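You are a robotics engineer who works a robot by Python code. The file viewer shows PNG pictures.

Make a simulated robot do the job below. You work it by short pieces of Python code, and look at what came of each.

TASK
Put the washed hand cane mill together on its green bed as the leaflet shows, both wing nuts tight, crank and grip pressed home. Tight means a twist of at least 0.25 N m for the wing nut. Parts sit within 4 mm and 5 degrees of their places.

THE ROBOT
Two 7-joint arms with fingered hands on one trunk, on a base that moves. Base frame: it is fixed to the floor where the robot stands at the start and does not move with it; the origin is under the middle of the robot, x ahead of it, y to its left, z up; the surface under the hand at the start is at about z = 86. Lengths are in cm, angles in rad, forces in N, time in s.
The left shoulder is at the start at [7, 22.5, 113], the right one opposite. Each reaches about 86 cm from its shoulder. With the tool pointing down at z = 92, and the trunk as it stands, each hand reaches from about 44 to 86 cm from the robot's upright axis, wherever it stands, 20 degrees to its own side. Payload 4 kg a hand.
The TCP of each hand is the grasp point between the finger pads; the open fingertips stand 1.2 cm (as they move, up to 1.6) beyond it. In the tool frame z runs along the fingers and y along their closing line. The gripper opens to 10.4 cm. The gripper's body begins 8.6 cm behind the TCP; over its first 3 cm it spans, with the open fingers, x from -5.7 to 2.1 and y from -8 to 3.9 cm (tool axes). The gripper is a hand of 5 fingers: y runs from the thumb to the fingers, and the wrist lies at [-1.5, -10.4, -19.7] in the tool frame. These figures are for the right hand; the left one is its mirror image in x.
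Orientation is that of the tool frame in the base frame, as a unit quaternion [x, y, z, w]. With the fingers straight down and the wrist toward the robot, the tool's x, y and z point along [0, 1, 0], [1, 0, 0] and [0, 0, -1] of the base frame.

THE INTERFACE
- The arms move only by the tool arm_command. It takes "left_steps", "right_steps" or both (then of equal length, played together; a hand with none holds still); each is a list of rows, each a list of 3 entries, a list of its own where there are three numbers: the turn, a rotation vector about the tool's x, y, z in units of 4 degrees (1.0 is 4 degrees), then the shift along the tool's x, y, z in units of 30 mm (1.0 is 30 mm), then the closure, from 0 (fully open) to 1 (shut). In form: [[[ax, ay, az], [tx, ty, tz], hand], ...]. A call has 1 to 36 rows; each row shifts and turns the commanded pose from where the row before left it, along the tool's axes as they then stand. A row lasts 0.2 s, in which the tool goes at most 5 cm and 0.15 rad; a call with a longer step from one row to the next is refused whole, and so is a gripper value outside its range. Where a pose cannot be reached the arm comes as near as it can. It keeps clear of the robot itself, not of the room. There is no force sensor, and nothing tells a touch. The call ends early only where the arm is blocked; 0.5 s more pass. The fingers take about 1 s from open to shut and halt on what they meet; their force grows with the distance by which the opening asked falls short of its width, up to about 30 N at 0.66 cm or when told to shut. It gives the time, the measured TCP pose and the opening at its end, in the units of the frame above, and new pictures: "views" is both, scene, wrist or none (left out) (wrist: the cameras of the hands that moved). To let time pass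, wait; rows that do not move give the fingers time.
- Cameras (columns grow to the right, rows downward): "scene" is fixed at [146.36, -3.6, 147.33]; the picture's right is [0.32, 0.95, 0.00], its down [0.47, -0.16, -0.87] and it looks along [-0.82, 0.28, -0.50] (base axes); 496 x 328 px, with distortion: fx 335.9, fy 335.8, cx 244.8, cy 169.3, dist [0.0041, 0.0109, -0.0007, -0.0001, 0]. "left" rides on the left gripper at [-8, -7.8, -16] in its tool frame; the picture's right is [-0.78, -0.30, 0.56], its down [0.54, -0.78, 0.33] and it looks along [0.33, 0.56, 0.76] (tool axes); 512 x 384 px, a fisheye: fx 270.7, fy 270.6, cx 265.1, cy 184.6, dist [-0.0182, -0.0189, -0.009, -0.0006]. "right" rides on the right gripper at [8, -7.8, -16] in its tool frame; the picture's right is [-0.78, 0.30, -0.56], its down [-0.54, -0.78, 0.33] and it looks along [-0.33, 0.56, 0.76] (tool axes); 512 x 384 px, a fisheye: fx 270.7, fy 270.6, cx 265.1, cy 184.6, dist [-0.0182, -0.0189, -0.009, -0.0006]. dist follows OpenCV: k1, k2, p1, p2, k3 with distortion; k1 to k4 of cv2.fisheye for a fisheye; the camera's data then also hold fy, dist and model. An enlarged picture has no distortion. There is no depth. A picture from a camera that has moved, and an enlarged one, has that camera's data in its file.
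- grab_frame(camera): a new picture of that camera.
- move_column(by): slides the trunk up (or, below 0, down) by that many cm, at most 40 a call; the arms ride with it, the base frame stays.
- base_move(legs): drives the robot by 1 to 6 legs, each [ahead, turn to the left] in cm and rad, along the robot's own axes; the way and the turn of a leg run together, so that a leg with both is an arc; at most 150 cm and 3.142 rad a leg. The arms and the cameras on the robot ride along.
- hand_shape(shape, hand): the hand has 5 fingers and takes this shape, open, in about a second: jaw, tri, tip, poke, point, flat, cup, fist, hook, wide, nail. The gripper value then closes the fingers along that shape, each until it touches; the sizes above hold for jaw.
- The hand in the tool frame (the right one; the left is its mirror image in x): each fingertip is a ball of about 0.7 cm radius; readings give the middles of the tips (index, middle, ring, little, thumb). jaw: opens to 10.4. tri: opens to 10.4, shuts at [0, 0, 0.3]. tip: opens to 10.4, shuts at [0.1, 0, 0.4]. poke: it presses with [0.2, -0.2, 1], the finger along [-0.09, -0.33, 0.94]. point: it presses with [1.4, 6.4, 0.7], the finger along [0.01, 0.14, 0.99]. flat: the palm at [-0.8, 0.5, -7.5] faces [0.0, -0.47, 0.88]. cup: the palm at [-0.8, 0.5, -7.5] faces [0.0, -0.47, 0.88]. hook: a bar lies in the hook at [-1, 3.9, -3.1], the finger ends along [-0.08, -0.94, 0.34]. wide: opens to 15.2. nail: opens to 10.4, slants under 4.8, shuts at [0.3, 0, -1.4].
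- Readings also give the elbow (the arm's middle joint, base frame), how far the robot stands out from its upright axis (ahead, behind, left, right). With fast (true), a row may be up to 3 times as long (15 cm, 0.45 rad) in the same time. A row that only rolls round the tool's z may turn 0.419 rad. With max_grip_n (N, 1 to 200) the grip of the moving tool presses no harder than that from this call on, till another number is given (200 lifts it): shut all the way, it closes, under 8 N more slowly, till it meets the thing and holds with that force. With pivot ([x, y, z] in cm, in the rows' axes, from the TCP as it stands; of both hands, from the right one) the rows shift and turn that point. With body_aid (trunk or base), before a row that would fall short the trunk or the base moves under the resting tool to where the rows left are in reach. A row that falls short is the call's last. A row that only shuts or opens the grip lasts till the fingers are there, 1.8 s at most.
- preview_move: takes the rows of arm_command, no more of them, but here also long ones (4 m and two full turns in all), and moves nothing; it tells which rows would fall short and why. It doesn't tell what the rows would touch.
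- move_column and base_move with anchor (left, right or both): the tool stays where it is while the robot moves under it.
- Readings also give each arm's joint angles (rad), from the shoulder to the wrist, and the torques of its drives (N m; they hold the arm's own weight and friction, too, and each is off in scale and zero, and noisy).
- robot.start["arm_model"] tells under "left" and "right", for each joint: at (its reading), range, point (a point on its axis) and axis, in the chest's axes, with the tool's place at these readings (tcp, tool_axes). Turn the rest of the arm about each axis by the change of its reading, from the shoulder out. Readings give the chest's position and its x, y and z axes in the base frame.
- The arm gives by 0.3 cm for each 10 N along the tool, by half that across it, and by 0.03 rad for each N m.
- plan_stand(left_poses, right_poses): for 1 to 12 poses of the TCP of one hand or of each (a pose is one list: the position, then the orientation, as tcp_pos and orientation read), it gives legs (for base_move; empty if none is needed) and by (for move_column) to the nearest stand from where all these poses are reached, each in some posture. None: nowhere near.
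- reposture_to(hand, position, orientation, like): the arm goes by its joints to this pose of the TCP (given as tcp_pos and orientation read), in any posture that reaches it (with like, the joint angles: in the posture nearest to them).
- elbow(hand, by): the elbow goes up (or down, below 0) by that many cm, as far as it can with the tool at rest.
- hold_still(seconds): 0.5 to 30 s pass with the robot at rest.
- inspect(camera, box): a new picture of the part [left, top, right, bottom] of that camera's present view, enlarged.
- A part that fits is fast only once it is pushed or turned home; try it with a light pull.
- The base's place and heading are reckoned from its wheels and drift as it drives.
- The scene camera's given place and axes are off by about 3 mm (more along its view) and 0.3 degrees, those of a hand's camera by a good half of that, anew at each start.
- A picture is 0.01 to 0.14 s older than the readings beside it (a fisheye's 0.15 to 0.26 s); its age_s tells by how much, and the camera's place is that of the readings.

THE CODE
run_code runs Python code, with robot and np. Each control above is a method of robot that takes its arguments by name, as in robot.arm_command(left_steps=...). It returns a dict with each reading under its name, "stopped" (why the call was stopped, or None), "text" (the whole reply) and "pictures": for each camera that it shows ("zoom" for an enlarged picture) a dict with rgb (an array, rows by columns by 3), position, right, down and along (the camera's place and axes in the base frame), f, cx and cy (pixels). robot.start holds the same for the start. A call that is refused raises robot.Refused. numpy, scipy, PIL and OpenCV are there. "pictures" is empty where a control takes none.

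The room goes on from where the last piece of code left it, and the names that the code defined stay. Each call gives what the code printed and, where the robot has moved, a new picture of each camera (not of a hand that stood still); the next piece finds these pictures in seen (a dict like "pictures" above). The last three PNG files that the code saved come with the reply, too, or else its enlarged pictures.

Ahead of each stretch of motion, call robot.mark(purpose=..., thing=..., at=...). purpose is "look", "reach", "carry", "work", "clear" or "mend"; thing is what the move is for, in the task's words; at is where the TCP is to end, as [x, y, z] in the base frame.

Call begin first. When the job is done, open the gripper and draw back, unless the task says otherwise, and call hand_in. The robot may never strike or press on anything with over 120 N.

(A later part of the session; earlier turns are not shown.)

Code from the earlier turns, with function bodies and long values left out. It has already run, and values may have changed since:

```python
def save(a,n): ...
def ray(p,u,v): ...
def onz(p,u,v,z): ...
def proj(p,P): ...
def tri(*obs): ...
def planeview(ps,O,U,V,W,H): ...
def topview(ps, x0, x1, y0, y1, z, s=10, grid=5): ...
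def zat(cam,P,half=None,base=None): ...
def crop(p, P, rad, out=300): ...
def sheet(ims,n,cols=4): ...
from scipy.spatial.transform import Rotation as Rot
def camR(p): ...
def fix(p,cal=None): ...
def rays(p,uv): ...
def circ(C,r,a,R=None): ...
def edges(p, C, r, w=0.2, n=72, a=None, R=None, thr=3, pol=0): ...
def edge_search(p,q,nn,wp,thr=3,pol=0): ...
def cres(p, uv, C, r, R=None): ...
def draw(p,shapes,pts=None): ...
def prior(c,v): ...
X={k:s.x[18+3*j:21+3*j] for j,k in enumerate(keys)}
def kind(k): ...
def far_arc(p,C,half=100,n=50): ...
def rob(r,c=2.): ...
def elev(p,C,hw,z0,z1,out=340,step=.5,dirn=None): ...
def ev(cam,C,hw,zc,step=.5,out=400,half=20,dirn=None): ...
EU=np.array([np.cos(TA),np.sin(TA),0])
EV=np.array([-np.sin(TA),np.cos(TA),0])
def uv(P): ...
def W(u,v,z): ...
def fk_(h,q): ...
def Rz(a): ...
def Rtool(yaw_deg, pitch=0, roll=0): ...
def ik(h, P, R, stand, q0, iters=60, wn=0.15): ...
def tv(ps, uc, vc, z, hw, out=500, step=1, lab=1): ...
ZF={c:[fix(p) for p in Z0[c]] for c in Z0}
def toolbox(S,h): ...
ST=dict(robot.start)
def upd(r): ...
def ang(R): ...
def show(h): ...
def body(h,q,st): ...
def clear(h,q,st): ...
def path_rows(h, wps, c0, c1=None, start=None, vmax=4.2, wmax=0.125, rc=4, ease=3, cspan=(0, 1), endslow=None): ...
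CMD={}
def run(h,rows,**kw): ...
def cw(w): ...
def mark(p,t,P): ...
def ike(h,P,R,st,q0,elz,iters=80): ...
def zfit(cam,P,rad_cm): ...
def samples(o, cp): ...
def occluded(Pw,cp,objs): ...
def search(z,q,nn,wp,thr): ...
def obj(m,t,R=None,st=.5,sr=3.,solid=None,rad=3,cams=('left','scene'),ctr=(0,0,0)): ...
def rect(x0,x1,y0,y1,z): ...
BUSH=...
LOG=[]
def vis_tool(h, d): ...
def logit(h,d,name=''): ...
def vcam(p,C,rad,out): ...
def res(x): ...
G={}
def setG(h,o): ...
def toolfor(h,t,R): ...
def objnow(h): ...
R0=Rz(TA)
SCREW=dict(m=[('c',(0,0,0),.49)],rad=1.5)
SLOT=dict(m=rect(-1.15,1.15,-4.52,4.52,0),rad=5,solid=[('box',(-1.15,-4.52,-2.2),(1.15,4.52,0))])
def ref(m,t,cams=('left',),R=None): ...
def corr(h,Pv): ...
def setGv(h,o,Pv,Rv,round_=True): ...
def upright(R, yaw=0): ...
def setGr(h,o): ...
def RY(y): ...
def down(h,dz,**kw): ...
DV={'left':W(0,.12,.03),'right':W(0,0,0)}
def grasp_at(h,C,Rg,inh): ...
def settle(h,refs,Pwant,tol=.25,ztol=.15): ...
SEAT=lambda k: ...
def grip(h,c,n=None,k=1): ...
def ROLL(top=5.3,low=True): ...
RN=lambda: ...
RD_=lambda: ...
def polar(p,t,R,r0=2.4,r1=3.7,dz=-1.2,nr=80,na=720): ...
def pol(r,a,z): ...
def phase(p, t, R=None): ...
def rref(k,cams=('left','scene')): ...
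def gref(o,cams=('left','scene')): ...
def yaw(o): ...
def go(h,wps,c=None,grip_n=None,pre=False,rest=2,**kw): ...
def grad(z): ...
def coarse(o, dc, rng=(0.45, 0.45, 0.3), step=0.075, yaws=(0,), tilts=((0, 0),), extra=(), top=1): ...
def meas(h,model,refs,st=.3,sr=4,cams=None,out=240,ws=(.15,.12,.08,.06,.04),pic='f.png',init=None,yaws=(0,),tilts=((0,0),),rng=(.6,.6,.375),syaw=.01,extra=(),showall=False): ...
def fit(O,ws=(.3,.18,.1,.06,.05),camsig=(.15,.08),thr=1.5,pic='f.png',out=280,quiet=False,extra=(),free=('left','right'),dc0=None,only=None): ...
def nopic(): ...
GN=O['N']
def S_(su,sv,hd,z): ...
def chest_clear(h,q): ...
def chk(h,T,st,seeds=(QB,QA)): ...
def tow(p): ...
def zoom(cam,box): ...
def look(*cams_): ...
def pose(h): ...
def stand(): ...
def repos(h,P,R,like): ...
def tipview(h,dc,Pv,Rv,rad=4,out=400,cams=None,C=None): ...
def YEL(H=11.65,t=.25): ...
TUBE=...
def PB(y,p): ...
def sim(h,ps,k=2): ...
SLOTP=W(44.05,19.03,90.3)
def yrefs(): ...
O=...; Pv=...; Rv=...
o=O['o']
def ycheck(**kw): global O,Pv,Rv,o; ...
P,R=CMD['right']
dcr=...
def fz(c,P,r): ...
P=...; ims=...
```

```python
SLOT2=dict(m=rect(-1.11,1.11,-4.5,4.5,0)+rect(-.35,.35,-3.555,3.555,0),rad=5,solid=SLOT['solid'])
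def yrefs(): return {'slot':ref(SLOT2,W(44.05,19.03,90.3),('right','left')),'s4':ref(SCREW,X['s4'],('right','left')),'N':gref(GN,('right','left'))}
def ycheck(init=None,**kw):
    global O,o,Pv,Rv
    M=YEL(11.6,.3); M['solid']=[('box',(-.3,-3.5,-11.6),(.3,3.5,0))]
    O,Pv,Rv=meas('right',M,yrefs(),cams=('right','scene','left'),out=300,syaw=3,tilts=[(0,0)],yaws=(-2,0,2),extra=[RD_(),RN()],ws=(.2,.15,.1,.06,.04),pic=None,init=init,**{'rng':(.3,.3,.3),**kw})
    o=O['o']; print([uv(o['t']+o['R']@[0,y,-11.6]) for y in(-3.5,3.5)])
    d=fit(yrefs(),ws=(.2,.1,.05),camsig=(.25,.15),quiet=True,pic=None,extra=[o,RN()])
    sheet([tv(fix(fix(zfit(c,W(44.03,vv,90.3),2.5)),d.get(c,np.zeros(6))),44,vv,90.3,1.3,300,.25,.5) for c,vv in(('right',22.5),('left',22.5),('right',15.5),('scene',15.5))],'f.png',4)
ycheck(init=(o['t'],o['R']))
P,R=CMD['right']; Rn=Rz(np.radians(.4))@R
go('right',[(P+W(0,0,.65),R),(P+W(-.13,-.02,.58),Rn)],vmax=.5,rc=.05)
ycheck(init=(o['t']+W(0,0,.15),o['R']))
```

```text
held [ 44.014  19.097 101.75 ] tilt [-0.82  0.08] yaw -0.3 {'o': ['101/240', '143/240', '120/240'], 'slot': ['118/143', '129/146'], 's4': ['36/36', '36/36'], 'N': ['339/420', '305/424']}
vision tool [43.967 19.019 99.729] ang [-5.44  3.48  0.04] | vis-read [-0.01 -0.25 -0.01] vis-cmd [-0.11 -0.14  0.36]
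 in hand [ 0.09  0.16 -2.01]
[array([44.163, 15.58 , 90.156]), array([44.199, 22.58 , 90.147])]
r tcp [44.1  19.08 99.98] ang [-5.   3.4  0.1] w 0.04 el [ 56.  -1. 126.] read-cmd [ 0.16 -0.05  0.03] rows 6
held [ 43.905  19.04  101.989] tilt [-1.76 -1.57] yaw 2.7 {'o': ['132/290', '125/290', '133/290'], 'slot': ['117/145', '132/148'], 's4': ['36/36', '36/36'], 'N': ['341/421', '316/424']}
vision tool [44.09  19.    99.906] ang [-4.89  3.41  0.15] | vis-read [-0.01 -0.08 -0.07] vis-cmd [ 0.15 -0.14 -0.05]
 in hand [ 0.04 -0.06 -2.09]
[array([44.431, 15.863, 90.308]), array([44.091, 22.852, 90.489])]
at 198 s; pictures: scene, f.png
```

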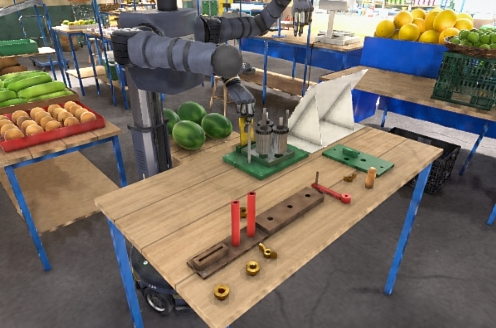

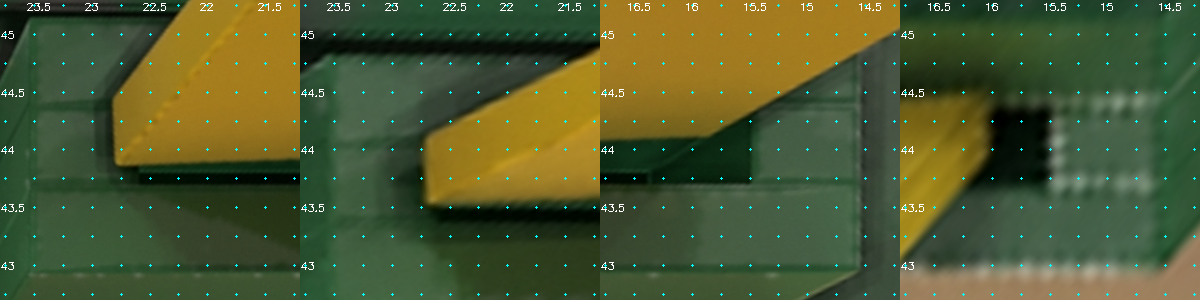

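```python
def RT(du,dv,yw=0): return Rot.from_rotvec(np.radians(du)*EV-np.radians(dv)*EU).as_matrix()@RY(yw)
def byloc(h,loc,P,R): return toolfor(h,np.array(P)-R@np.array(loc,float),R)
def setGf(h,o): P,R=CMD[h]; G[h]=(R.T@(o['t']-P),R.T@o['R'])
setGf('right',o); Rt=RT(0,-4); CR=(0,-3.5,-11.6); P,R=CMD['right']
go('right',[(P+[0,0,.4],R),byloc('right',CR,W(44.05,15.85,91.0),Rt),byloc('right',CR,W(44.05,15.85,90.45),Rt)],vmax=.7,rc=.1,wmax=.06,rest=3)
ycheck()
```

```text
r tcp [ 44.19  18.68 100.23] ang [-7.4  1.6  2.3] w 0.03 el [ 56.  -1. 127.] read-cmd [ 0.16 -0.04 -0.  ] rows 8
held [ 44.034  18.506 102.278] tilt [-0.   -4.22] yaw 0.2 {'o': ['149/290', '131/290', '167/290'], 'slot': ['119/139', '132/148'], 's4': ['36/36', '36/36'], 'N': ['346/419', '307/423']}
vision tool [ 44.205  18.578 100.373] ang [-7.49  1.48  2.25] | vis-read [ 0.01 -0.1   0.14] vis-cmd [ 0.18 -0.14  0.14]
 in hand [-0.01 -0.12 -1.91]
[array([44.049, 15.871, 90.452]), array([44.02 , 22.851, 90.967])]
at 200 s; pictures: scene, right, f.png
```

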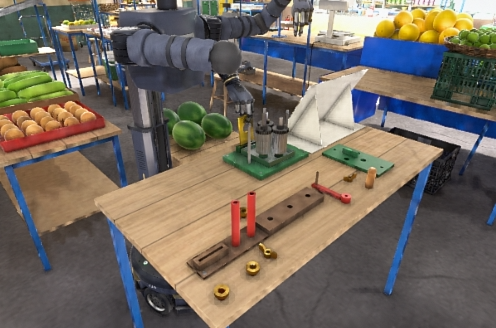

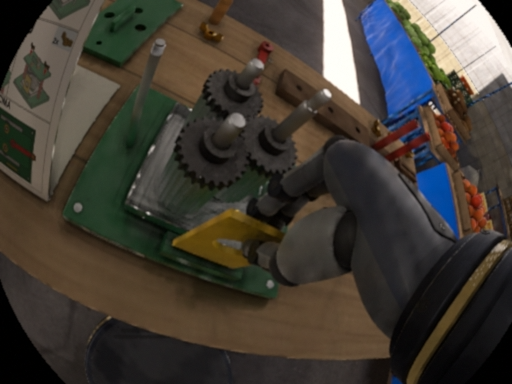

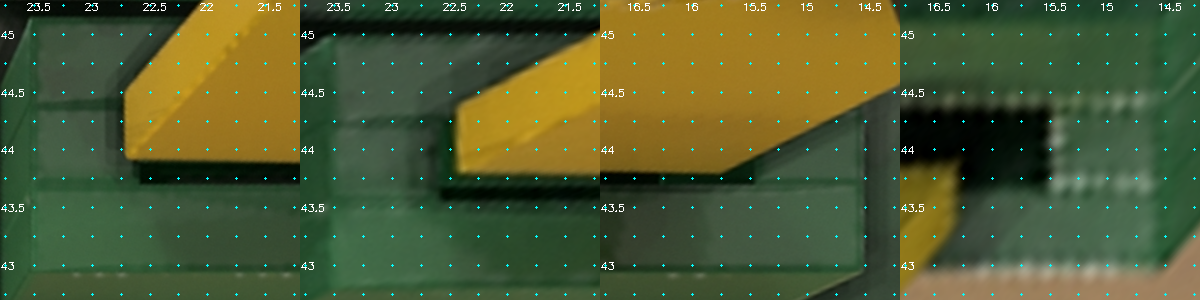

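```python
down('right',.5,vmax=.3)
ycheck(init=(o['t']-[0,0,.4],o['R']))
```

```text
r tcp [43.98 18.68 99.74] ang [-7.4  1.6  2.3] w 0.03 el [ 57.  -2. 127.] read-cmd [-0.05 -0.04  0.01] rows 6
held [ 43.981  18.553 101.813] tilt [-0.38 -3.93] yaw -0.0 {'o': ['139/274', '130/267', '148/273'], 'slot': ['94/138', '108/143'], 's4': ['36/36', '36/36'], 'N': ['350/420', '306/424']}
vision tool [44.13  18.527 99.825] ang [-7.28  1.61  2.33] | vis-read [ 0.15 -0.15  0.08] vis-cmd [ 0.1  -0.19  0.09]
 in hand [ 0.09 -0.11 -1.99]
[array([44.058, 15.857, 90.   ]), array([44.057, 22.841, 90.48 ])]
at 201 s; pictures: scene, right, f.png
```

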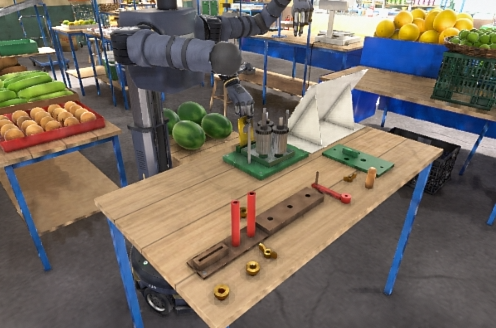

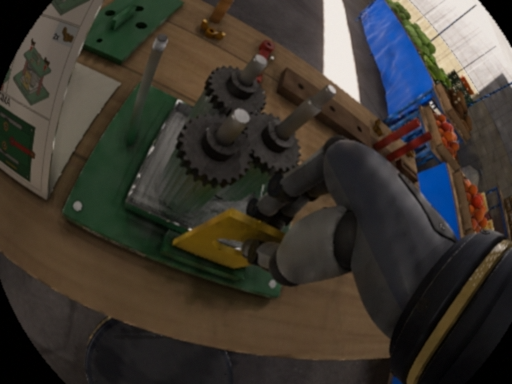

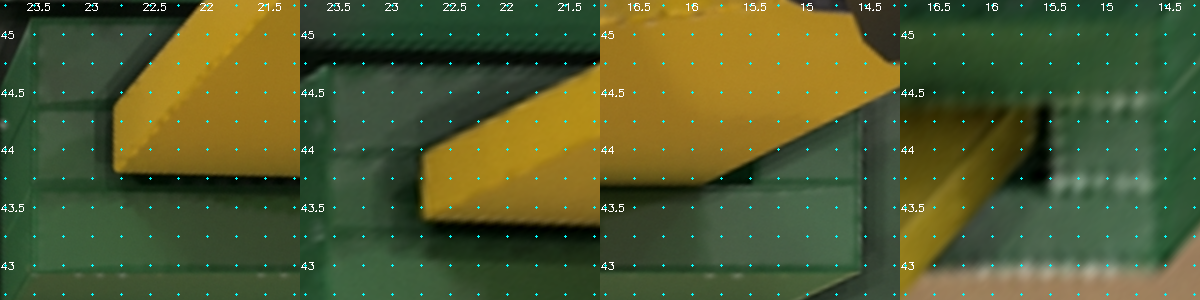

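```python
setGf('right',o)
go('right',[byloc('right',CR,W(44.05,15.3,89.97),RT(0,-3.9)),byloc('right',CR,W(44.05,15.33,89.9),RT(0,0)),byloc('right',CR,W(44.05,15.45,89.3),RT(0,0))],vmax=.5,wmax=.04,rc=.05)
ycheck(rng=(.3,.3,.9))
```

```text
r tcp [44.14 19.1  98.86] ang [-7.9  1.2 -1.4] w 0.04 el [ 56.  -1. 126.] read-cmd [0.06 0.13 0.04] rows 9
held [ 44.138  18.935 100.848] tilt [ 0.54 -0.47] yaw -0.3 {'o': ['75/238', '135/237', '80/238'], 'slot': ['88/141', '101/146'], 's4': ['36/36', '36/36'], 'N': ['343/419', '309/423']}
vision tool [44.212 18.954 98.962] ang [-7.81  1.1  -1.36] | vis-read [ 0.07 -0.14  0.1 ] vis-cmd [ 0.13 -0.02  0.15]
 in hand [-0.07 -0.03 -1.89]
[array([44.009, 15.53 , 89.22 ]), array([44.049, 22.53 , 89.277])]
at 203 s; pictures: scene, right, f.png
```

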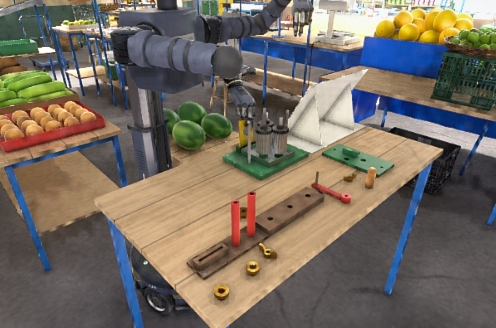

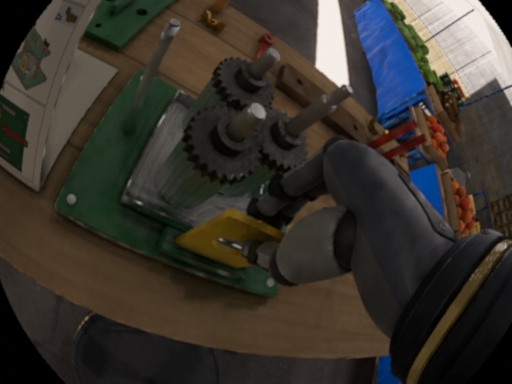

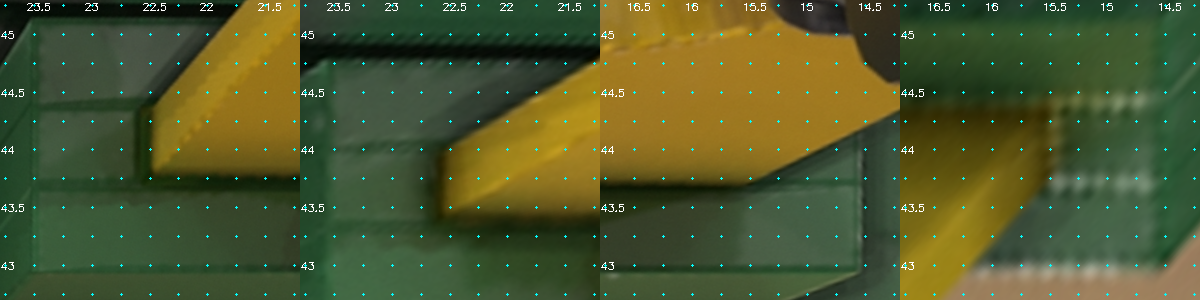

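```python
P,R=CMD['right']; go('right',[(P+W(-.05,.03,-1.15),R)],vmax=.7,rest=0)
mark('clear','yellow plate',P+[0,0,10])
grip('right',cw(2.4))
P,R=CMD['right']; Rg=Rtool(12); DV['right']=W(.1,-.08,.1)
Pg=grasp_at('right',X['u1'],Rg,[0,-.15,-.8]); mark('reach','red tube',Pg)
wp=[(np.r_[P[:2],109.5],Rtool(-2)),(W(58,13,110),Rtool(8)),(np.r_[Pg[:2],106],Rg),(Pg,Rg)]
go('right',wp,c=cw(3.8),cspan=(.2,.7),endslow=.5,rc=2.5)
look('right','scene','left')
M=YEL(11.6,.3)
O={'u1':obj(TUBE,X['u1'],st=.01,sr=.1,cams=('right','scene')),'b2':ref(BUSH,X['b2'],('right',)),'b5':obj(BUSH,X['b5'],st=(.2,.2,.003),sr=.01,cams=('scene',)),'b6':obj(BUSH,X['b6'],st=(.2,.2,.003),sr=.01,cams=('scene',)),
 'y':obj(M,W(44.05,19.03,99.7),st=(.05,.05,.5),sr=1,cams=('left','scene')),'N':gref(GN,('left',)),'s4':ref(SCREW,X['s4'],('left',)),'s3':ref(SCREW,X['s3'],('left',))}
dc=fit(O,ws=(.4,.3,.2,.1,.06,.04),camsig=(.25,.15),out=300,only=['y','u1'],extra=[dict(t=SLOTP,R=R0,solid=SLOT['solid']),RN(),RD_()]); Pv,Rv=logit('right',dc['right']); print(Rv.T@(O['u1']['t']-Pv))
X['b5']=O['b5']['t']; X['b6']=O['b6']['t']
```

```text
r tcp [44.   19.02 97.69] ang [-7.9  1.3 -1.4] w 0.04 el [ 56.  -1. 125.] read-cmd [-0.03  0.02  0.02] rows 4
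r grip w 2.36 tips [[0.89, 1.94, 0.45], [-0.83, 1.97, 0.4], [0.06, -2.04, 0.3]] read-cmd [-0.07 -0.04  0.04]
r tcp [ 81.74 -14.2   99.17] ang [11.9  0.3  0.1] w 3.6 el [ 50. -37. 130.] read-cmd [ 0.2   0.11 -0.05] rows 23
u1 [ 81.498 -14.426 100.119] tilt [-0.06 -0.04] yaw -0.0 {'right': '110/139', 'scene': '94/139'}
b2 {'right': '140/143'} b5 [ 91.072 -23.032  88.214] tilt [-0.  0.] yaw 0.0 {'scene': '140/145'}
b6 [ 91.419 -32.843  88.214] tilt [-0.  0.] yaw 0.0 {'scene': '134/145'}
y [44.056 19.05  99.784] tilt [-0.03  0.17] yaw -0.48 {'left': '162/228', 'scene': '135/226'}
N [ 49.91   23.58  100.818] tilt [-0.01 -0.06] yaw 20.29 {'left': '308/422'}
s4 {'left': '36/36'} s3 {'left': '36/36'}  cam left [-0.06 -0.1  -0.04] [-0.19 -0.16  0.01]
 cam right [-0.03  0.04 -0.06] [ 0.19 -0.16 -0.13]
vision tool [ 81.849 -14.214  99.434] ang [11.95  0.24 -0.02] | vis-read [ 0.11 -0.01  0.26] vis-cmd [0.31 0.1  0.21]
[-0.136 -0.385 -0.686]
at 211 s; pictures: scene, right, f.png
```

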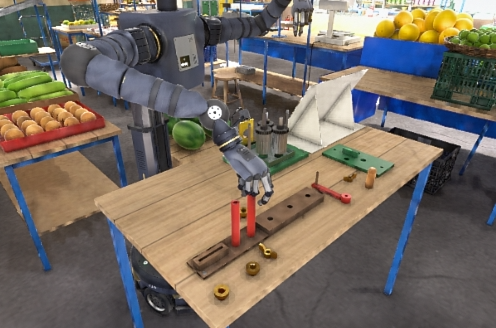

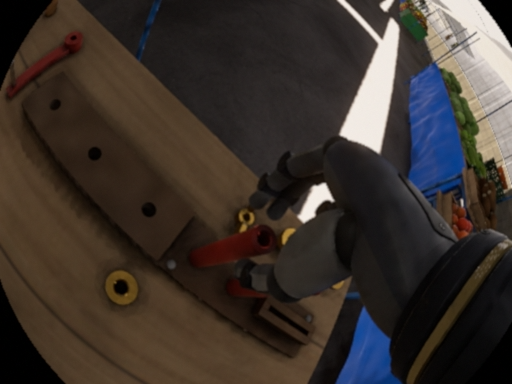

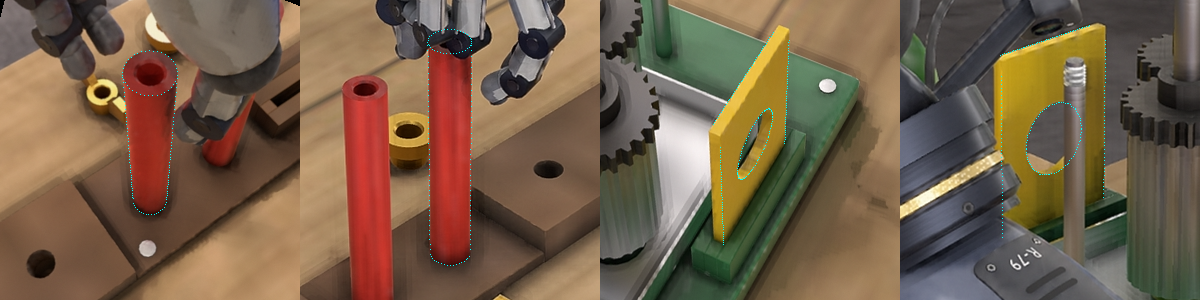

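```python
P,R=CMD['right']; go('right',[(P+R@[-.16,-.25,.1],R)],c=cw(2.8),rest=0)
G['right']=(np.array([0,-.1,-.8]),R.T@R0)
grip('right',1.,6)
mark('carry','red tube',W(53.5,31.5,100.5))
down('right',-6,vmax=2)
O,Pv,Rv=meas('right',TUBE,{'b2':ref(BUSH,X['b2'],('right',)),'n2':ref(BUSH,X['b5'],('right',))},out=420,tilts=[(a,b) for a in(-6,-3,0,3,6) for b in(-4,-2,0,2,4)],rng=(.3,.3,.45),ws=(.25,.2,.15,.1,.06,.04))
print(ST['right_fingertips'])
```

```text
r tcp [ 81.46 -14.39  99.05] ang [12.1  0.2 -0. ] w 3.03 el [ 50. -38. 130.] read-cmd [ 0.13  0.13 -0.07] rows 1
r grip w 1.52 tips [[0.84, 1.38, 0.36], [-0.9, 1.53, 0.39], [-0.09, -1.52, 0.2]] read-cmd [ 0.14  0.12 -0.11]
r tcp [ 81.41 -14.42 105.15] ang [12.1  0.2  0.1] w 1.61 el [ 49. -39. 131.] read-cmd [0.08 0.11 0.03] rows 8
held [ 81.775 -14.373 105.866] tilt [-0.58  2.35] yaw 0.1 {'o': ['56/139', '67/139'], 'b2': ['143/145'], 'n2': ['14/68']}
vision tool [ 81.671 -14.534 105.173] ang [11.7   0.07 -0.03] | vis-read [ 0.26 -0.12  0.02] vis-cmd [ 0.34 -0.01  0.05]
 in hand [ 0.14  0.14 -0.69]
[[0.89, 1.28, 0.4], [-0.91, 1.42, 0.31], [-2.56, -0.5, -6.53], [-3.68, -0.4, -7.02], [-0.09, -1.52, 0.2]]
at 214 s; pictures: scene, right, f.png
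```

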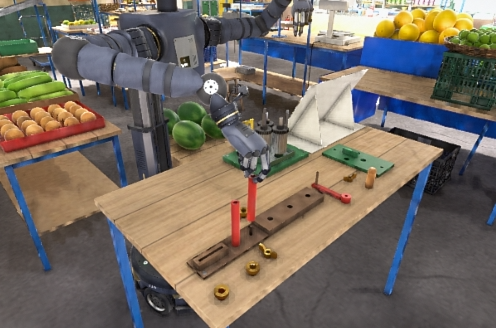

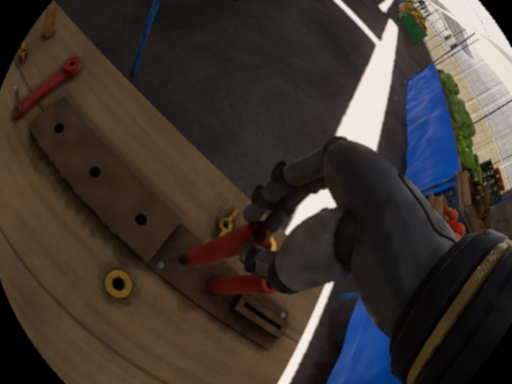

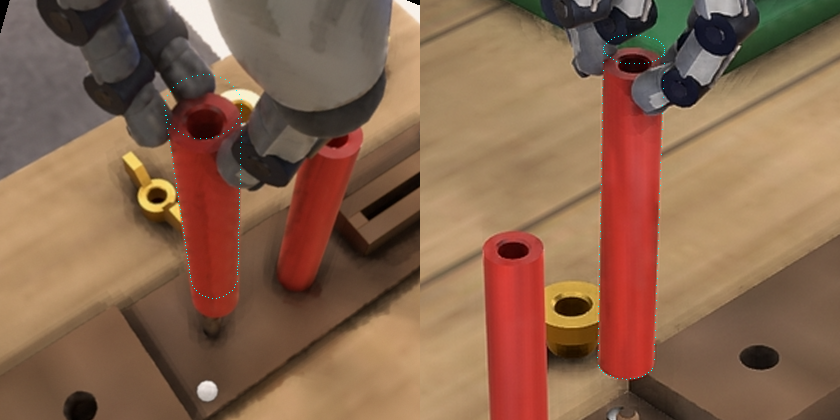

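```python
TUBE=dict(m=[('c',(0,0,0),1.048),('c',(0,0,0),.66),('s',(0,0),1.048,-13,-.2),('c',(0,0,-13.2),1.048,'near')],solid=[((0,0),1.048,-13.2,0)],rad=7.5,ctr=(0,0,-6.5))
O,Pv,Rv=meas('right',TUBE,{'b2':ref(BUSH,X['b2'],('right',)),'u2':obj(TUBE,X['u2'],st=.01,sr=.1,cams=('right',))},out=360,init=(W(81.7,-14.4,105.3),R0),tilts=[(a,b) for a in(-3,-1.5,0,1.5,3) for b in(-1.5,0,1.5,3)],rng=(.3,.3,.3),ws=(.25,.2,.15,.1,.06,.04))
print(ST['right_joint torques'])
```

```text
held [ 81.66  -14.347 105.221] tilt [1.27 0.57] yaw 0.0 {'o': ['93/175', '76/175'], 'b2': ['143/145'], 'u2': ['91/175']}
vision tool [ 81.605 -14.493 105.27 ] ang [12.25  0.44  0.12] | vis-read [ 0.19 -0.08  0.12] vis-cmd [0.27 0.03 0.15]
 in hand [0.13 0.09 0.05]
[13.71, -4.52, 6.0, 1.64, -0.4, 0.7, -0.1]
at 214 s; pictures: f.png
```

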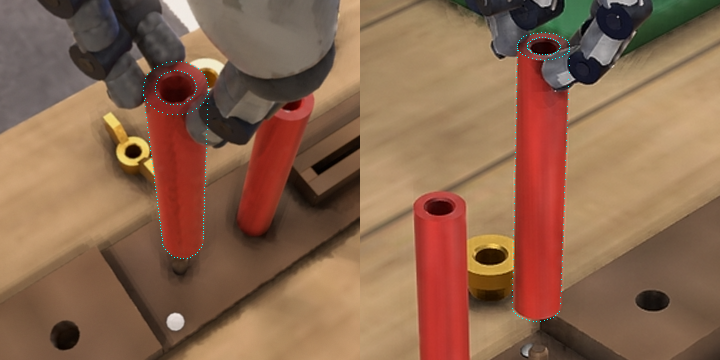

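```python
mark('mend','red tube',X['u1']-[0,0,2.2])
o=O['o']; setGr('right',o); P,R=CMD['right']
go('right',[toolfor('right',X['u1']+[0,0,4.3],R0),toolfor('right',X['u1']+[0,0,.1],R0)],vmax=1.5,rc=.2,rest=1)
O,Pv,Rv=meas('right',TUBE,{'b2':ref(BUSH,X['b2'],('right',)),'u2':obj(TUBE,X['u2'],st=.01,sr=.1,cams=('right',))},out=300,tilts=[(0,0)],rng=(.3,.3,.6),ws=(.25,.2,.15,.1,.06,.04))
```

```text
r tcp [ 81.23 -14.49 100.  ] ang [12.   1.3  0.6] w 1.61 el [ 49. -38. 129.] read-cmd [ 0.06  0.12 -0.11] rows 7
held [ 81.553 -14.475 100.206] tilt [ 0.38 -0.28] yaw 0.0 {'o': ['90/175', '103/175'], 'b2': ['142/143'], 'u2': ['55/175']}
vision tool [ 81.263 -14.505 100.185] ang [12.15  1.11  0.72] | vis-read [ 0.03 -0.02  0.19] vis-cmd [0.1  0.1  0.08]
 in hand [-0.03  0.29 -0.01]
at 216 s; pictures: scene, right, f.png
```

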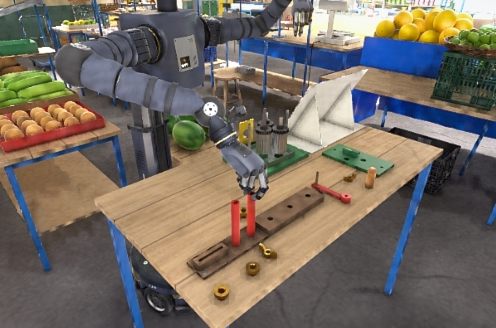

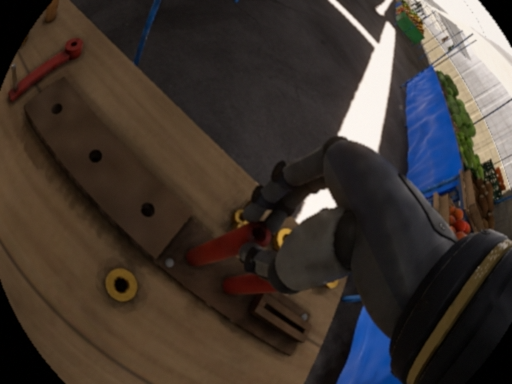

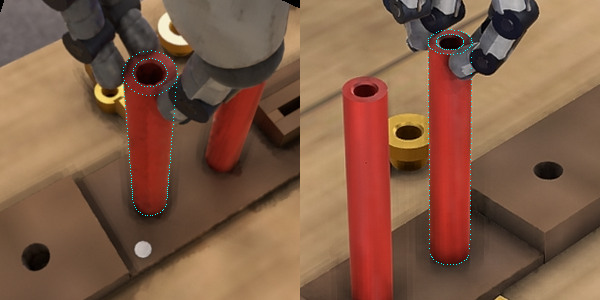

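```python
grip('right',cw(3.0))
go('right',[(grasp_at('right',X['u1'],Rg,[0,0,-2.1])-W(.05,.15,0),Rg)],rest=1)
G['right']=(np.array([0,0.1,-2.1]),Rg.T@R0)
grip('right',1.,12,k=2)
mark('carry','red tube',W(53.5,31.5,99.2))
down('right',-6,vmax=2.5)
O,Pv,Rv=meas('right',TUBE,{'b2':ref(BUSH,X['b2'],('right',)),'u2':obj(TUBE,X['u2'],st=.01,sr=.1,cams=('right',))},out=360,tilts=[(a,b) for a in(-3,-1.5,0,1.5,3) for b in(-3,-1.5,0,1.5,3)],rng=(.375,.375,.75),ws=(.25,.2,.15,.1,.06,.04))
print(ST['right_fingertips'])
```

```text
r grip w 3.06 tips [[0.93, 2.18, 0.34], [-0.95, 2.22, 0.4], [0.01, -2.28, 0.28]] read-cmd [ 0.05  0.04 -0.09]
r tcp [ 81.52 -14.55  97.93] ang [12.1 -0.1 -0.1] w 3.07 el [ 50. -37. 129.] read-cmd [ 0.17 -0.05  0.01] rows 4
r grip w 1.18 tips [[0.9, 1.17, 0.45], [-0.89, 1.22, 0.38], [-0.05, -1.59, 0.28]] read-cmd [ 0.18 -0.04  0.03]
r tcp [ 81.5  -14.57 103.87] ang [12.1  0.   0. ] w 1.17 el [ 48. -38. 131.] read-cmd [ 0.15 -0.07 -0.05] rows 7
held [ 81.575 -14.408 106.038] tilt [ 0.84 -0.14] yaw 0.0 {'o': ['91/175', '78/175'], 'b2': ['142/145'], 'u2': ['81/175']}
vision tool [ 81.534 -14.491 103.843] ang [12.21 -0.11  0.03] | vis-read [ 0.03  0.08 -0.03] vis-cmd [ 0.19  0.01 -0.08]
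 in hand [ 0.07  0.05 -2.2 ]
[[0.9, 1.17, 0.45], [-0.96, 1.11, 0.33], [-2.47, -0.41, -6.5], [-3.65, -0.53, -7.0], [-0.05, -1.59, 0.28]]
at 222 s; pictures: scene, right, f.png
```

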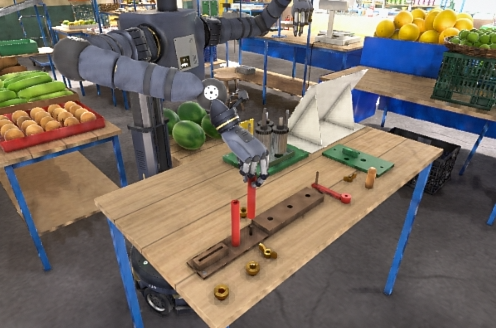

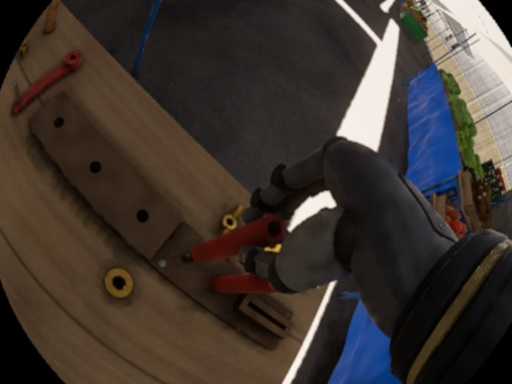

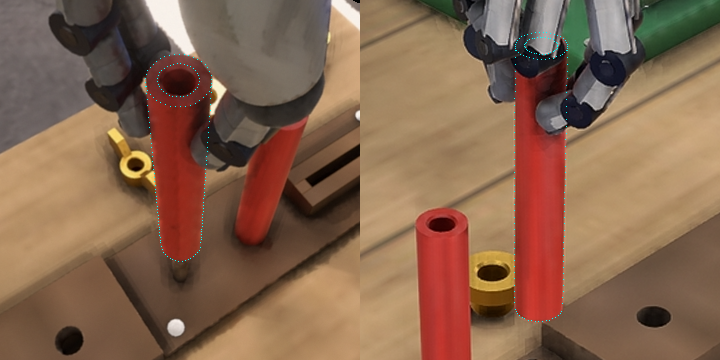

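```python
setGv('right',O['o'],Pv,Rv); D=DV['right']; Ry=RY(3)
go('right',[toolfor('right',W(67,16,116),Ry),toolfor('right',W(60,30.5,118.5),Ry),toolfor('right',W(53.53,31.53,118.3)-D,Ry),toolfor('right',W(53.53,31.53,117.35)-D,Ry)],endslow=.5,rc=4)
POST=dict(m=[('c',(0,0,0),.4),('s',(0,0),.5,-9,-1.1)],solid=[((0,0),.5,-15.5,0)],rad=5,ctr=(0,0,-4))
PL=W(53.53,31.53,103.6); PR=W(53.53,11.53,103.6)
def pref(P,cams=('right','scene','left')): return obj(POST,P,st=(.02,.02,.1),sr=.02,cams=cams)
def brefs(): return {'s4':ref(SCREW,X['s4'],('right','left')),'s1':ref(SCREW,X['s1'],('right',)),'N':gref(GN,('right','left')),'s3':ref(SCREW,X['s3'],('left',))}
O,Pv,Rv=meas('right',TUBE,dict(brefs(),P=pref(PL)),cams=('right','scene','left'),out=360,tilts=[(a,b) for a in(-3,-1.5,0,1.5,3) for b in(-3,-1.5,0,1.5,3)],rng=(.375,.375,.45),ws=(.25,.2,.15,.1,.06,.04),extra=[RN(),RD_()])
o=O['o']; print('bottom',uv(o['t']+o['R']@[0,0,-13.2]),'post',uv(O['P']['t']))
sheet([ev('scene',PL,2,104.2,out=300),crop(fix(zfit('left',PL,2.5)),PL+[0,0,.5],2.5,300),crop(fix(zfit('right',PL,2.5)),PL+[0,0,.5],2.5,300)],'g.png',3)
```

```text
r tcp [ 53.46  31.47 115.05] ang [15.4  0.7  0.2] w 1.19 el [ 54.  -2. 141.] read-cmd [ 0.03 -0.05 -0.  ] rows 21
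held [ 53.594  31.617 117.22 ] tilt [0.66 0.04] yaw 3.0 {'o': ['120/175', '80/175', '121/175'], 's4': ['36/36', '36/36'], 's1': ['36/36'], 'N': ['334/455', '303/424'], 's3': ['36/36'], 'P': ['51/68', '61/116', '33/80']}
vision tool [ 53.454  31.324 115.209] ang [15.4   0.73  0.2 ] | vis-read [-0.01 -0.14  0.16] vis-cmd [ 0.03 -0.2   0.15]
 in hand [ 0.25  0.24 -2.01]
bottom [ 53.441  31.609 104.021] post [ 53.528  31.506 103.601]
at 226 s; pictures: scene, right, f.png, g.png
```

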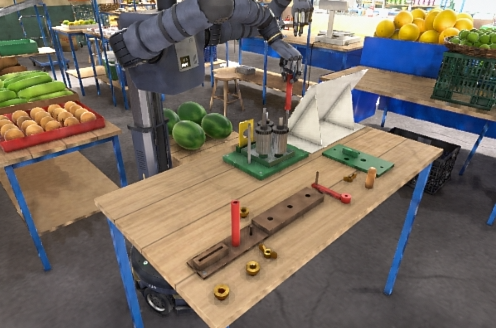

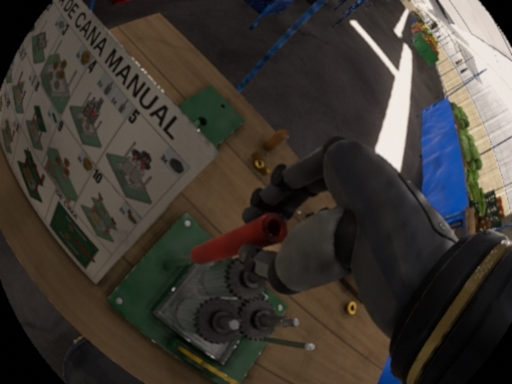

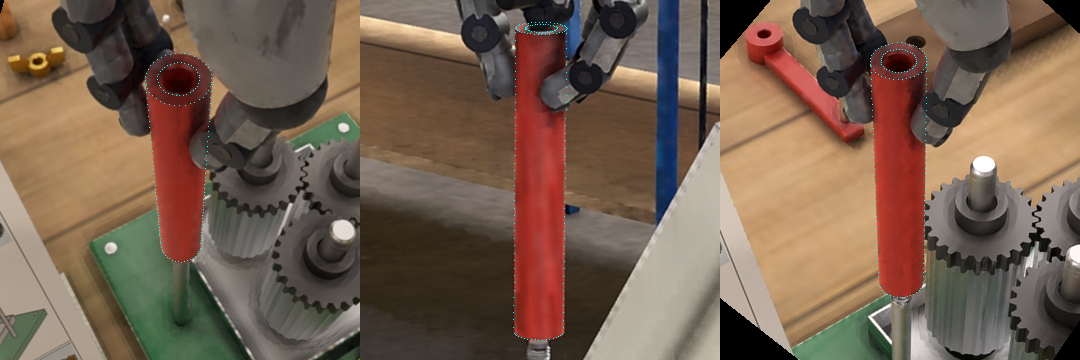

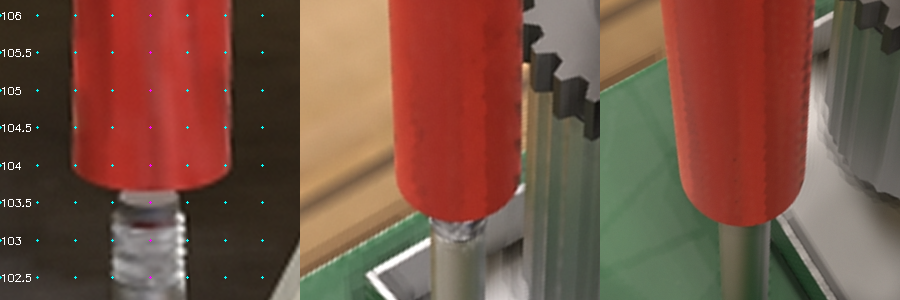

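```python
setGr('right',o); tu,tv_=53.53,31.51
go('right',[toolfor('right',W(tu,tv_,117.0),R0),toolfor('right',W(tu,tv_,115.3),R0)],vmax=.8,rc=.1,rest=1)
O,Pv,Rv=meas('right',TUBE,brefs(),cams=('right','scene','left'),out=300,rng=(.3,.3,1.5),ws=(.25,.2,.15,.1,.06,.04),extra=[RN(),RD_()],pic=None)
if O['o']['t'][2]<115.9:
    go('right',[toolfor('right',W(tu,tv_,101.45),R0)],vmax=2.2,rest=1)
    O,Pv,Rv=meas('right',TUBE,brefs(),cams=('right','scene','left'),out=300,rng=(.3,.3,1.5),ws=(.25,.2,.15,.1,.06,.04),extra=[RN(),RD_()])
```

```text
r tcp [ 53.47  31.44 113.03] ang [15.4  1.3  0.1] w 1.19 el [ 54.  -2. 139.] read-cmd [ 0.08  0.02 -0.1 ] rows 6
held [ 53.565  31.461 115.378] tilt [-0.57  0.06] yaw 0.0 {'o': ['121/175', '79/175', '125/175'], 's4': ['36/36', '36/36'], 's1': ['36/36'], 'N': ['325/449', '301/423'], 's3': ['36/36']}
vision tool [ 53.497  31.244 113.243] ang [15.3   1.2   0.17] | vis-read [ 0.03 -0.2   0.21] vis-cmd [ 0.11 -0.17  0.11]
 in hand [ 0.19  0.17 -2.13]
r tcp [53.39 31.4  99.42] ang [15.4  1.3  0.1] w 1.15 el [ 56.  -1. 126.] read-cmd [ 0.01 -0.02  0.14] rows 10
held [ 53.471  31.492 101.545] tilt [-0.48  0.15] yaw 0.0 {'o': ['122/175', '67/175', '104/175'], 's4': ['36/36', '36/36'], 's1': ['36/36'], 'N': ['309/421', '227/423'], 's3': ['36/36']}
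vision tool [53.399 31.352 99.582] ang [15.37  1.21  0.16] | vis-read [ 0.   -0.05  0.16] vis-cmd [ 0.01 -0.06  0.3 ]
 in hand [ 0.11  0.15 -1.96]
at 230 s; pictures: scene, right, f.png
```

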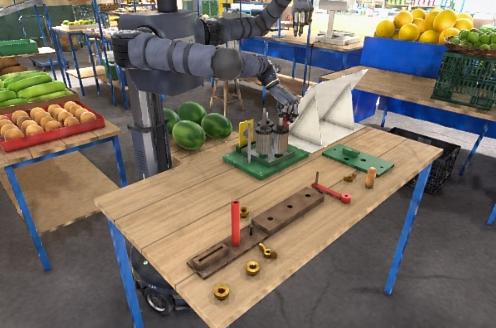

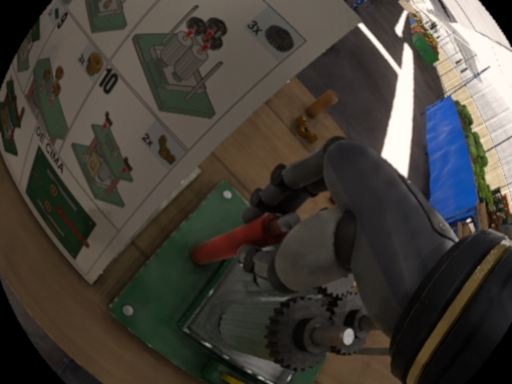

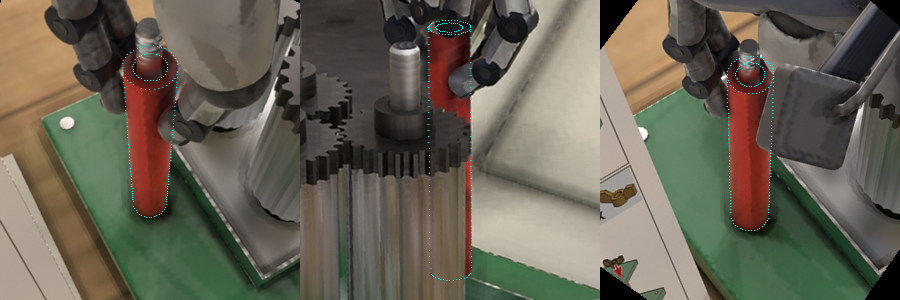

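```python
mark('clear','red tube',CMD['right'][0]+[0,0,10])
grip('right',cw(3.2))
P,R=CMD['right']; Rg=Rtool(10); DV['right']=W(.2,0,.1)
Pg=grasp_at('right',X['u2'],Rg,[0,-.05,-2.1]); mark('reach','red tube',Pg)
go('right',[(np.r_[P[:2],109.5],R),(W(64,24,110),R),(np.r_[Pg[:2],106],Rg),(Pg,Rg)],c=cw(3.8),cspan=(.2,.7),endslow=.5,rc=2.5)
look('right','scene','left')
O={'u2':obj(TUBE,X['u2'],st=.01,sr=.1,cams=('right','scene')),'b2':ref(BUSH,X['b2'],('right',)),
 'T':obj(TUBE,W(53.53,31.51,101.3),st=(.05,.05,.3),sr=.2,cams=('left','scene')),'N':gref(GN,('left',)),'s4':ref(SCREW,X['s4'],('left',)),'s3':ref(SCREW,X['s3'],('left',))}
dc=fit(O,ws=(.4,.3,.2,.1,.06,.04),camsig=(.25,.15),out=300,only=['u2','T'],extra=[RN(),RD_()]); Pv,Rv=logit('right',dc['right']); print(Rv.T@(O['u2']['t']-Pv))
```

```text
r grip w 3.23 tips [[0.95, 2.3, 0.36], [-0.91, 2.33, 0.44], [-0.06, -2.35, 0.26]] read-cmd [0.01 0.   0.14]
r tcp [ 81.41 -19.91  97.91] ang [10.4  0.   0.2] w 3.67 el [ 47. -40. 127.] read-cmd [ 0.06  0.01 -0.01] rows 25
u2 [ 81.508 -19.922 100.119] tilt [-0.04  0.03] yaw 0.0 {'right': '119/175', 'scene': '85/175'}
b2 {'right': '135/146'} T [ 53.52   31.451 101.307] tilt [ 0.01 -0.03] yaw 0.0 {'left': '137/175', 'scene': '70/175'}
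N [ 49.9    23.591 100.815] tilt [-0.04 -0.06] yaw 20.28 {'left': '308/423'}
s4 {'left': '36/36'} s3 {'left': '36/36'}  cam left [ 0.   -0.11 -0.04] [-0.17 -0.09  0.04]
 cam right [ 0.05  0.07 -0.04] [ 0.02 -0.08 -0.09]
vision tool [ 81.438 -19.862  98.033] ang [10.43  0.09  0.11] | vis-read [0.03 0.05 0.12] vis-cmd [0.09 0.06 0.11]
[-0.068  0.062 -2.085]
at 236 s; pictures: scene, right, f.png
```

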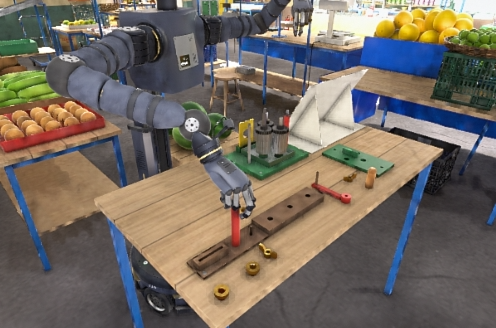

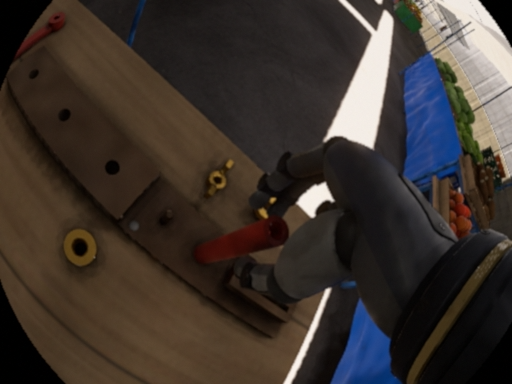

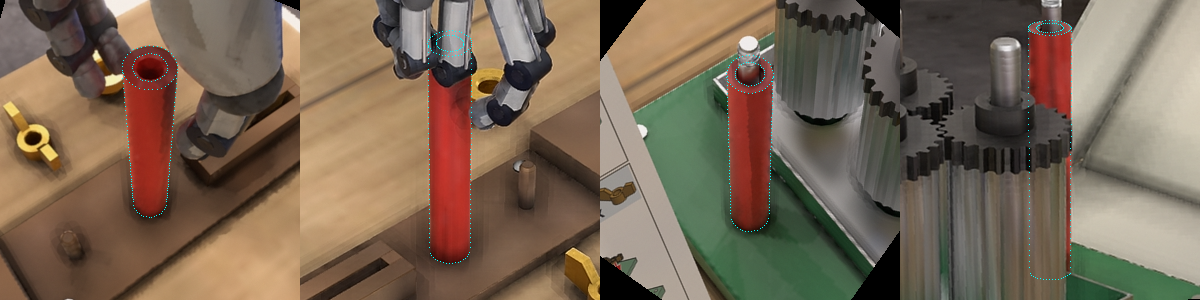

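```python
G['right']=(np.array([0.1,0.2,-2.05]),Rg.T@R0)
grip('right',1.,12,k=2)
mark('carry','red tube',W(53.5,11.5,99.2)); D=DV['right']=W(.05,-.1,.12); t,_=objnow('right'); Ry=RY(2)
go('right',[toolfor('right',t+[0,0,7.5],R0),toolfor('right',W(62,5,118.5),Ry),toolfor('right',W(53.53,11.53,118.3)-D,Ry),toolfor('right',W(53.53,11.53,117.4)-D,Ry)],endslow=.5,rc=3)
def brefs(): return {'s4':ref(SCREW,X['s4'],('right','left')),'s1':ref(SCREW,X['s1'],('right',)),'N':gref(GN,('right','left')),'s3':ref(SCREW,X['s3'],('left',))}
O,Pv,Rv=meas('right',TUBE,dict(brefs(),P=pref(PR)),cams=('right','scene','left'),out=360,tilts=[(a,b) for a in(-3,-1.5,0,1.5,3) for b in(-3,-1.5,0,1.5,3)],rng=(.375,.375,.6),ws=(.25,.2,.15,.1,.06,.04),extra=[RN(),RD_()])
o=O['o']; print('bottom',uv(o['t']+o['R']@[0,0,-13.2]),'post',uv(O['P']['t']))
```

```text
r grip w 1.21 tips [[0.89, 1.08, 0.42], [-0.87, 1.3, 0.4], [0.03, -1.71, 0.29]] read-cmd [0.08 0.04 0.01]
r tcp [ 53.43  11.47 115.31] ang [11.9  0.1 -0.2] w 1.29 el [ 57. -20. 136.] read-cmd [ 0.13 -0.02  0.08] rows 19
held [ 53.589  11.459 117.434] tilt [0.77 0.98] yaw 2.0 {'o': ['109/175', '97/175', '117/175'], 's4': ['36/36', '36/36'], 's1': ['36/36'], 'N': ['322/456', '308/423'], 's3': ['36/36'], 'P': ['69/76', '98/116', '60/100']}
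vision tool [ 53.329  11.363 115.512] ang [11.94  0.1  -0.28] | vis-read [-0.1  -0.11  0.2 ] vis-cmd [ 0.02 -0.13  0.28]
 in hand [ 0.03  0.27 -1.92]
bottom [ 53.412  11.232 104.237] post [ 53.548  11.509 103.583]
at 242 s; pictures: scene, right, f.png
```

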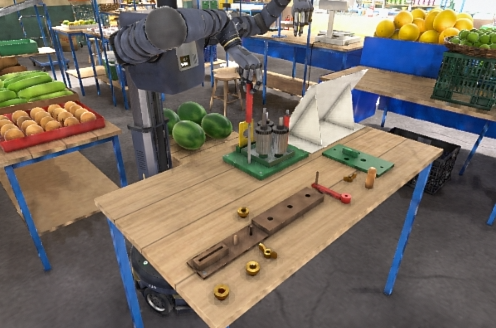

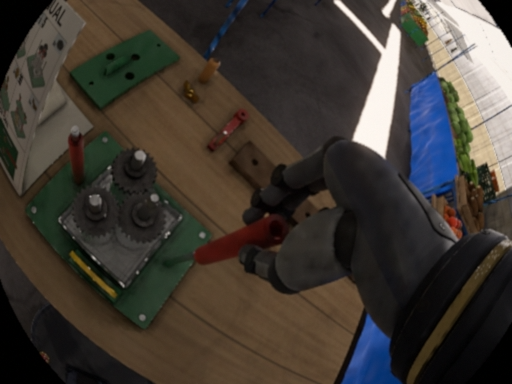

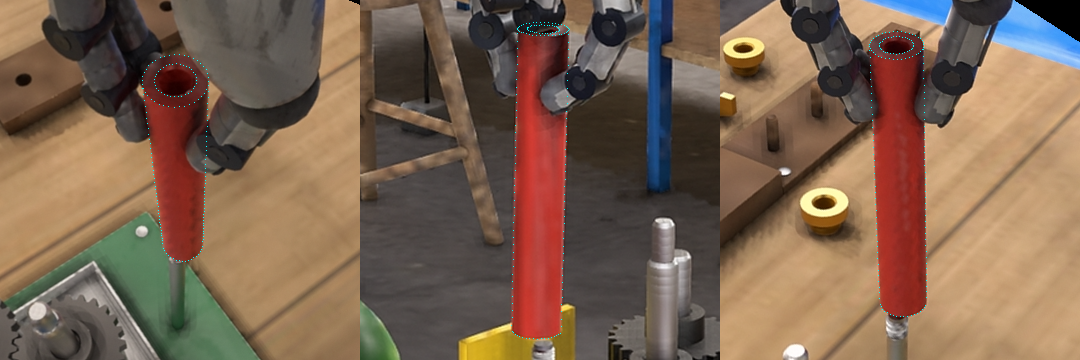

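```python
setGr('right',o); tu,tv_=53.54,11.52
go('right',[toolfor('right',W(tu,tv_,117.15),R0),toolfor('right',W(tu,tv_,115.6),R0)],vmax=.6,rc=.1,rest=1,wmax=.04)
O,Pv,Rv=meas('right',TUBE,brefs(),cams=('right','scene','left'),out=300,rng=(.3,.3,1.5),ws=(.25,.2,.15,.1,.06,.04),extra=[RN(),RD_()],pic=None)
if O['o']['t'][2]<116.2:
    go('right',[toolfor('right',W(tu,tv_,101.4),R0)],vmax=2.2,rest=1)
    O,Pv,Rv=meas('right',TUBE,brefs(),cams=('right','scene','left'),out=300,rng=(.3,.3,1.5),ws=(.25,.2,.15,.1,.06,.04),extra=[RN(),RD_()])
```

```text
r tcp [ 53.43  11.61 113.34] ang [11.8  0.9  0.6] w 1.29 el [ 58. -20. 135.] read-cmd [ 0.14  0.02 -0.05] rows 7
held [ 53.618  11.423 115.695] tilt [0.12 0.  ] yaw -0.0 {'o': ['118/175', '94/174', '106/174'], 's4': ['36/36', '36/36'], 's1': ['36/36'], 'N': ['324/455', '309/423'], 's3': ['36/36']}
vision tool [ 53.58   11.519 113.611] ang [11.93  0.77  0.51] | vis-read [ 0.15 -0.09  0.27] vis-cmd [ 0.29 -0.07  0.22]
 in hand [-0.09  0.05 -2.08]
r tcp [53.48 11.48 99.25] ang [11.9  0.9  0.7] w 1.25 el [ 59. -18. 127.] read-cmd [ 0.19 -0.11  0.06] rows 11
held [ 53.583  11.467 101.453] tilt [0.01 0.02] yaw -0.0 {'o': ['94/175', '74/174', '102/174'], 's4': ['36/36', '36/36'], 's1': ['36/36'], 'N': ['284/417', '299/423'], 's3': ['36/36']}
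vision tool [53.602 11.424 99.402] ang [11.98  0.92  0.75] | vis-read [ 0.12 -0.05  0.15] vis-cmd [ 0.32 -0.17  0.21]
 in hand [ 0.07  0.03 -2.05]
at 246 s; pictures: scene, right, f.png
```

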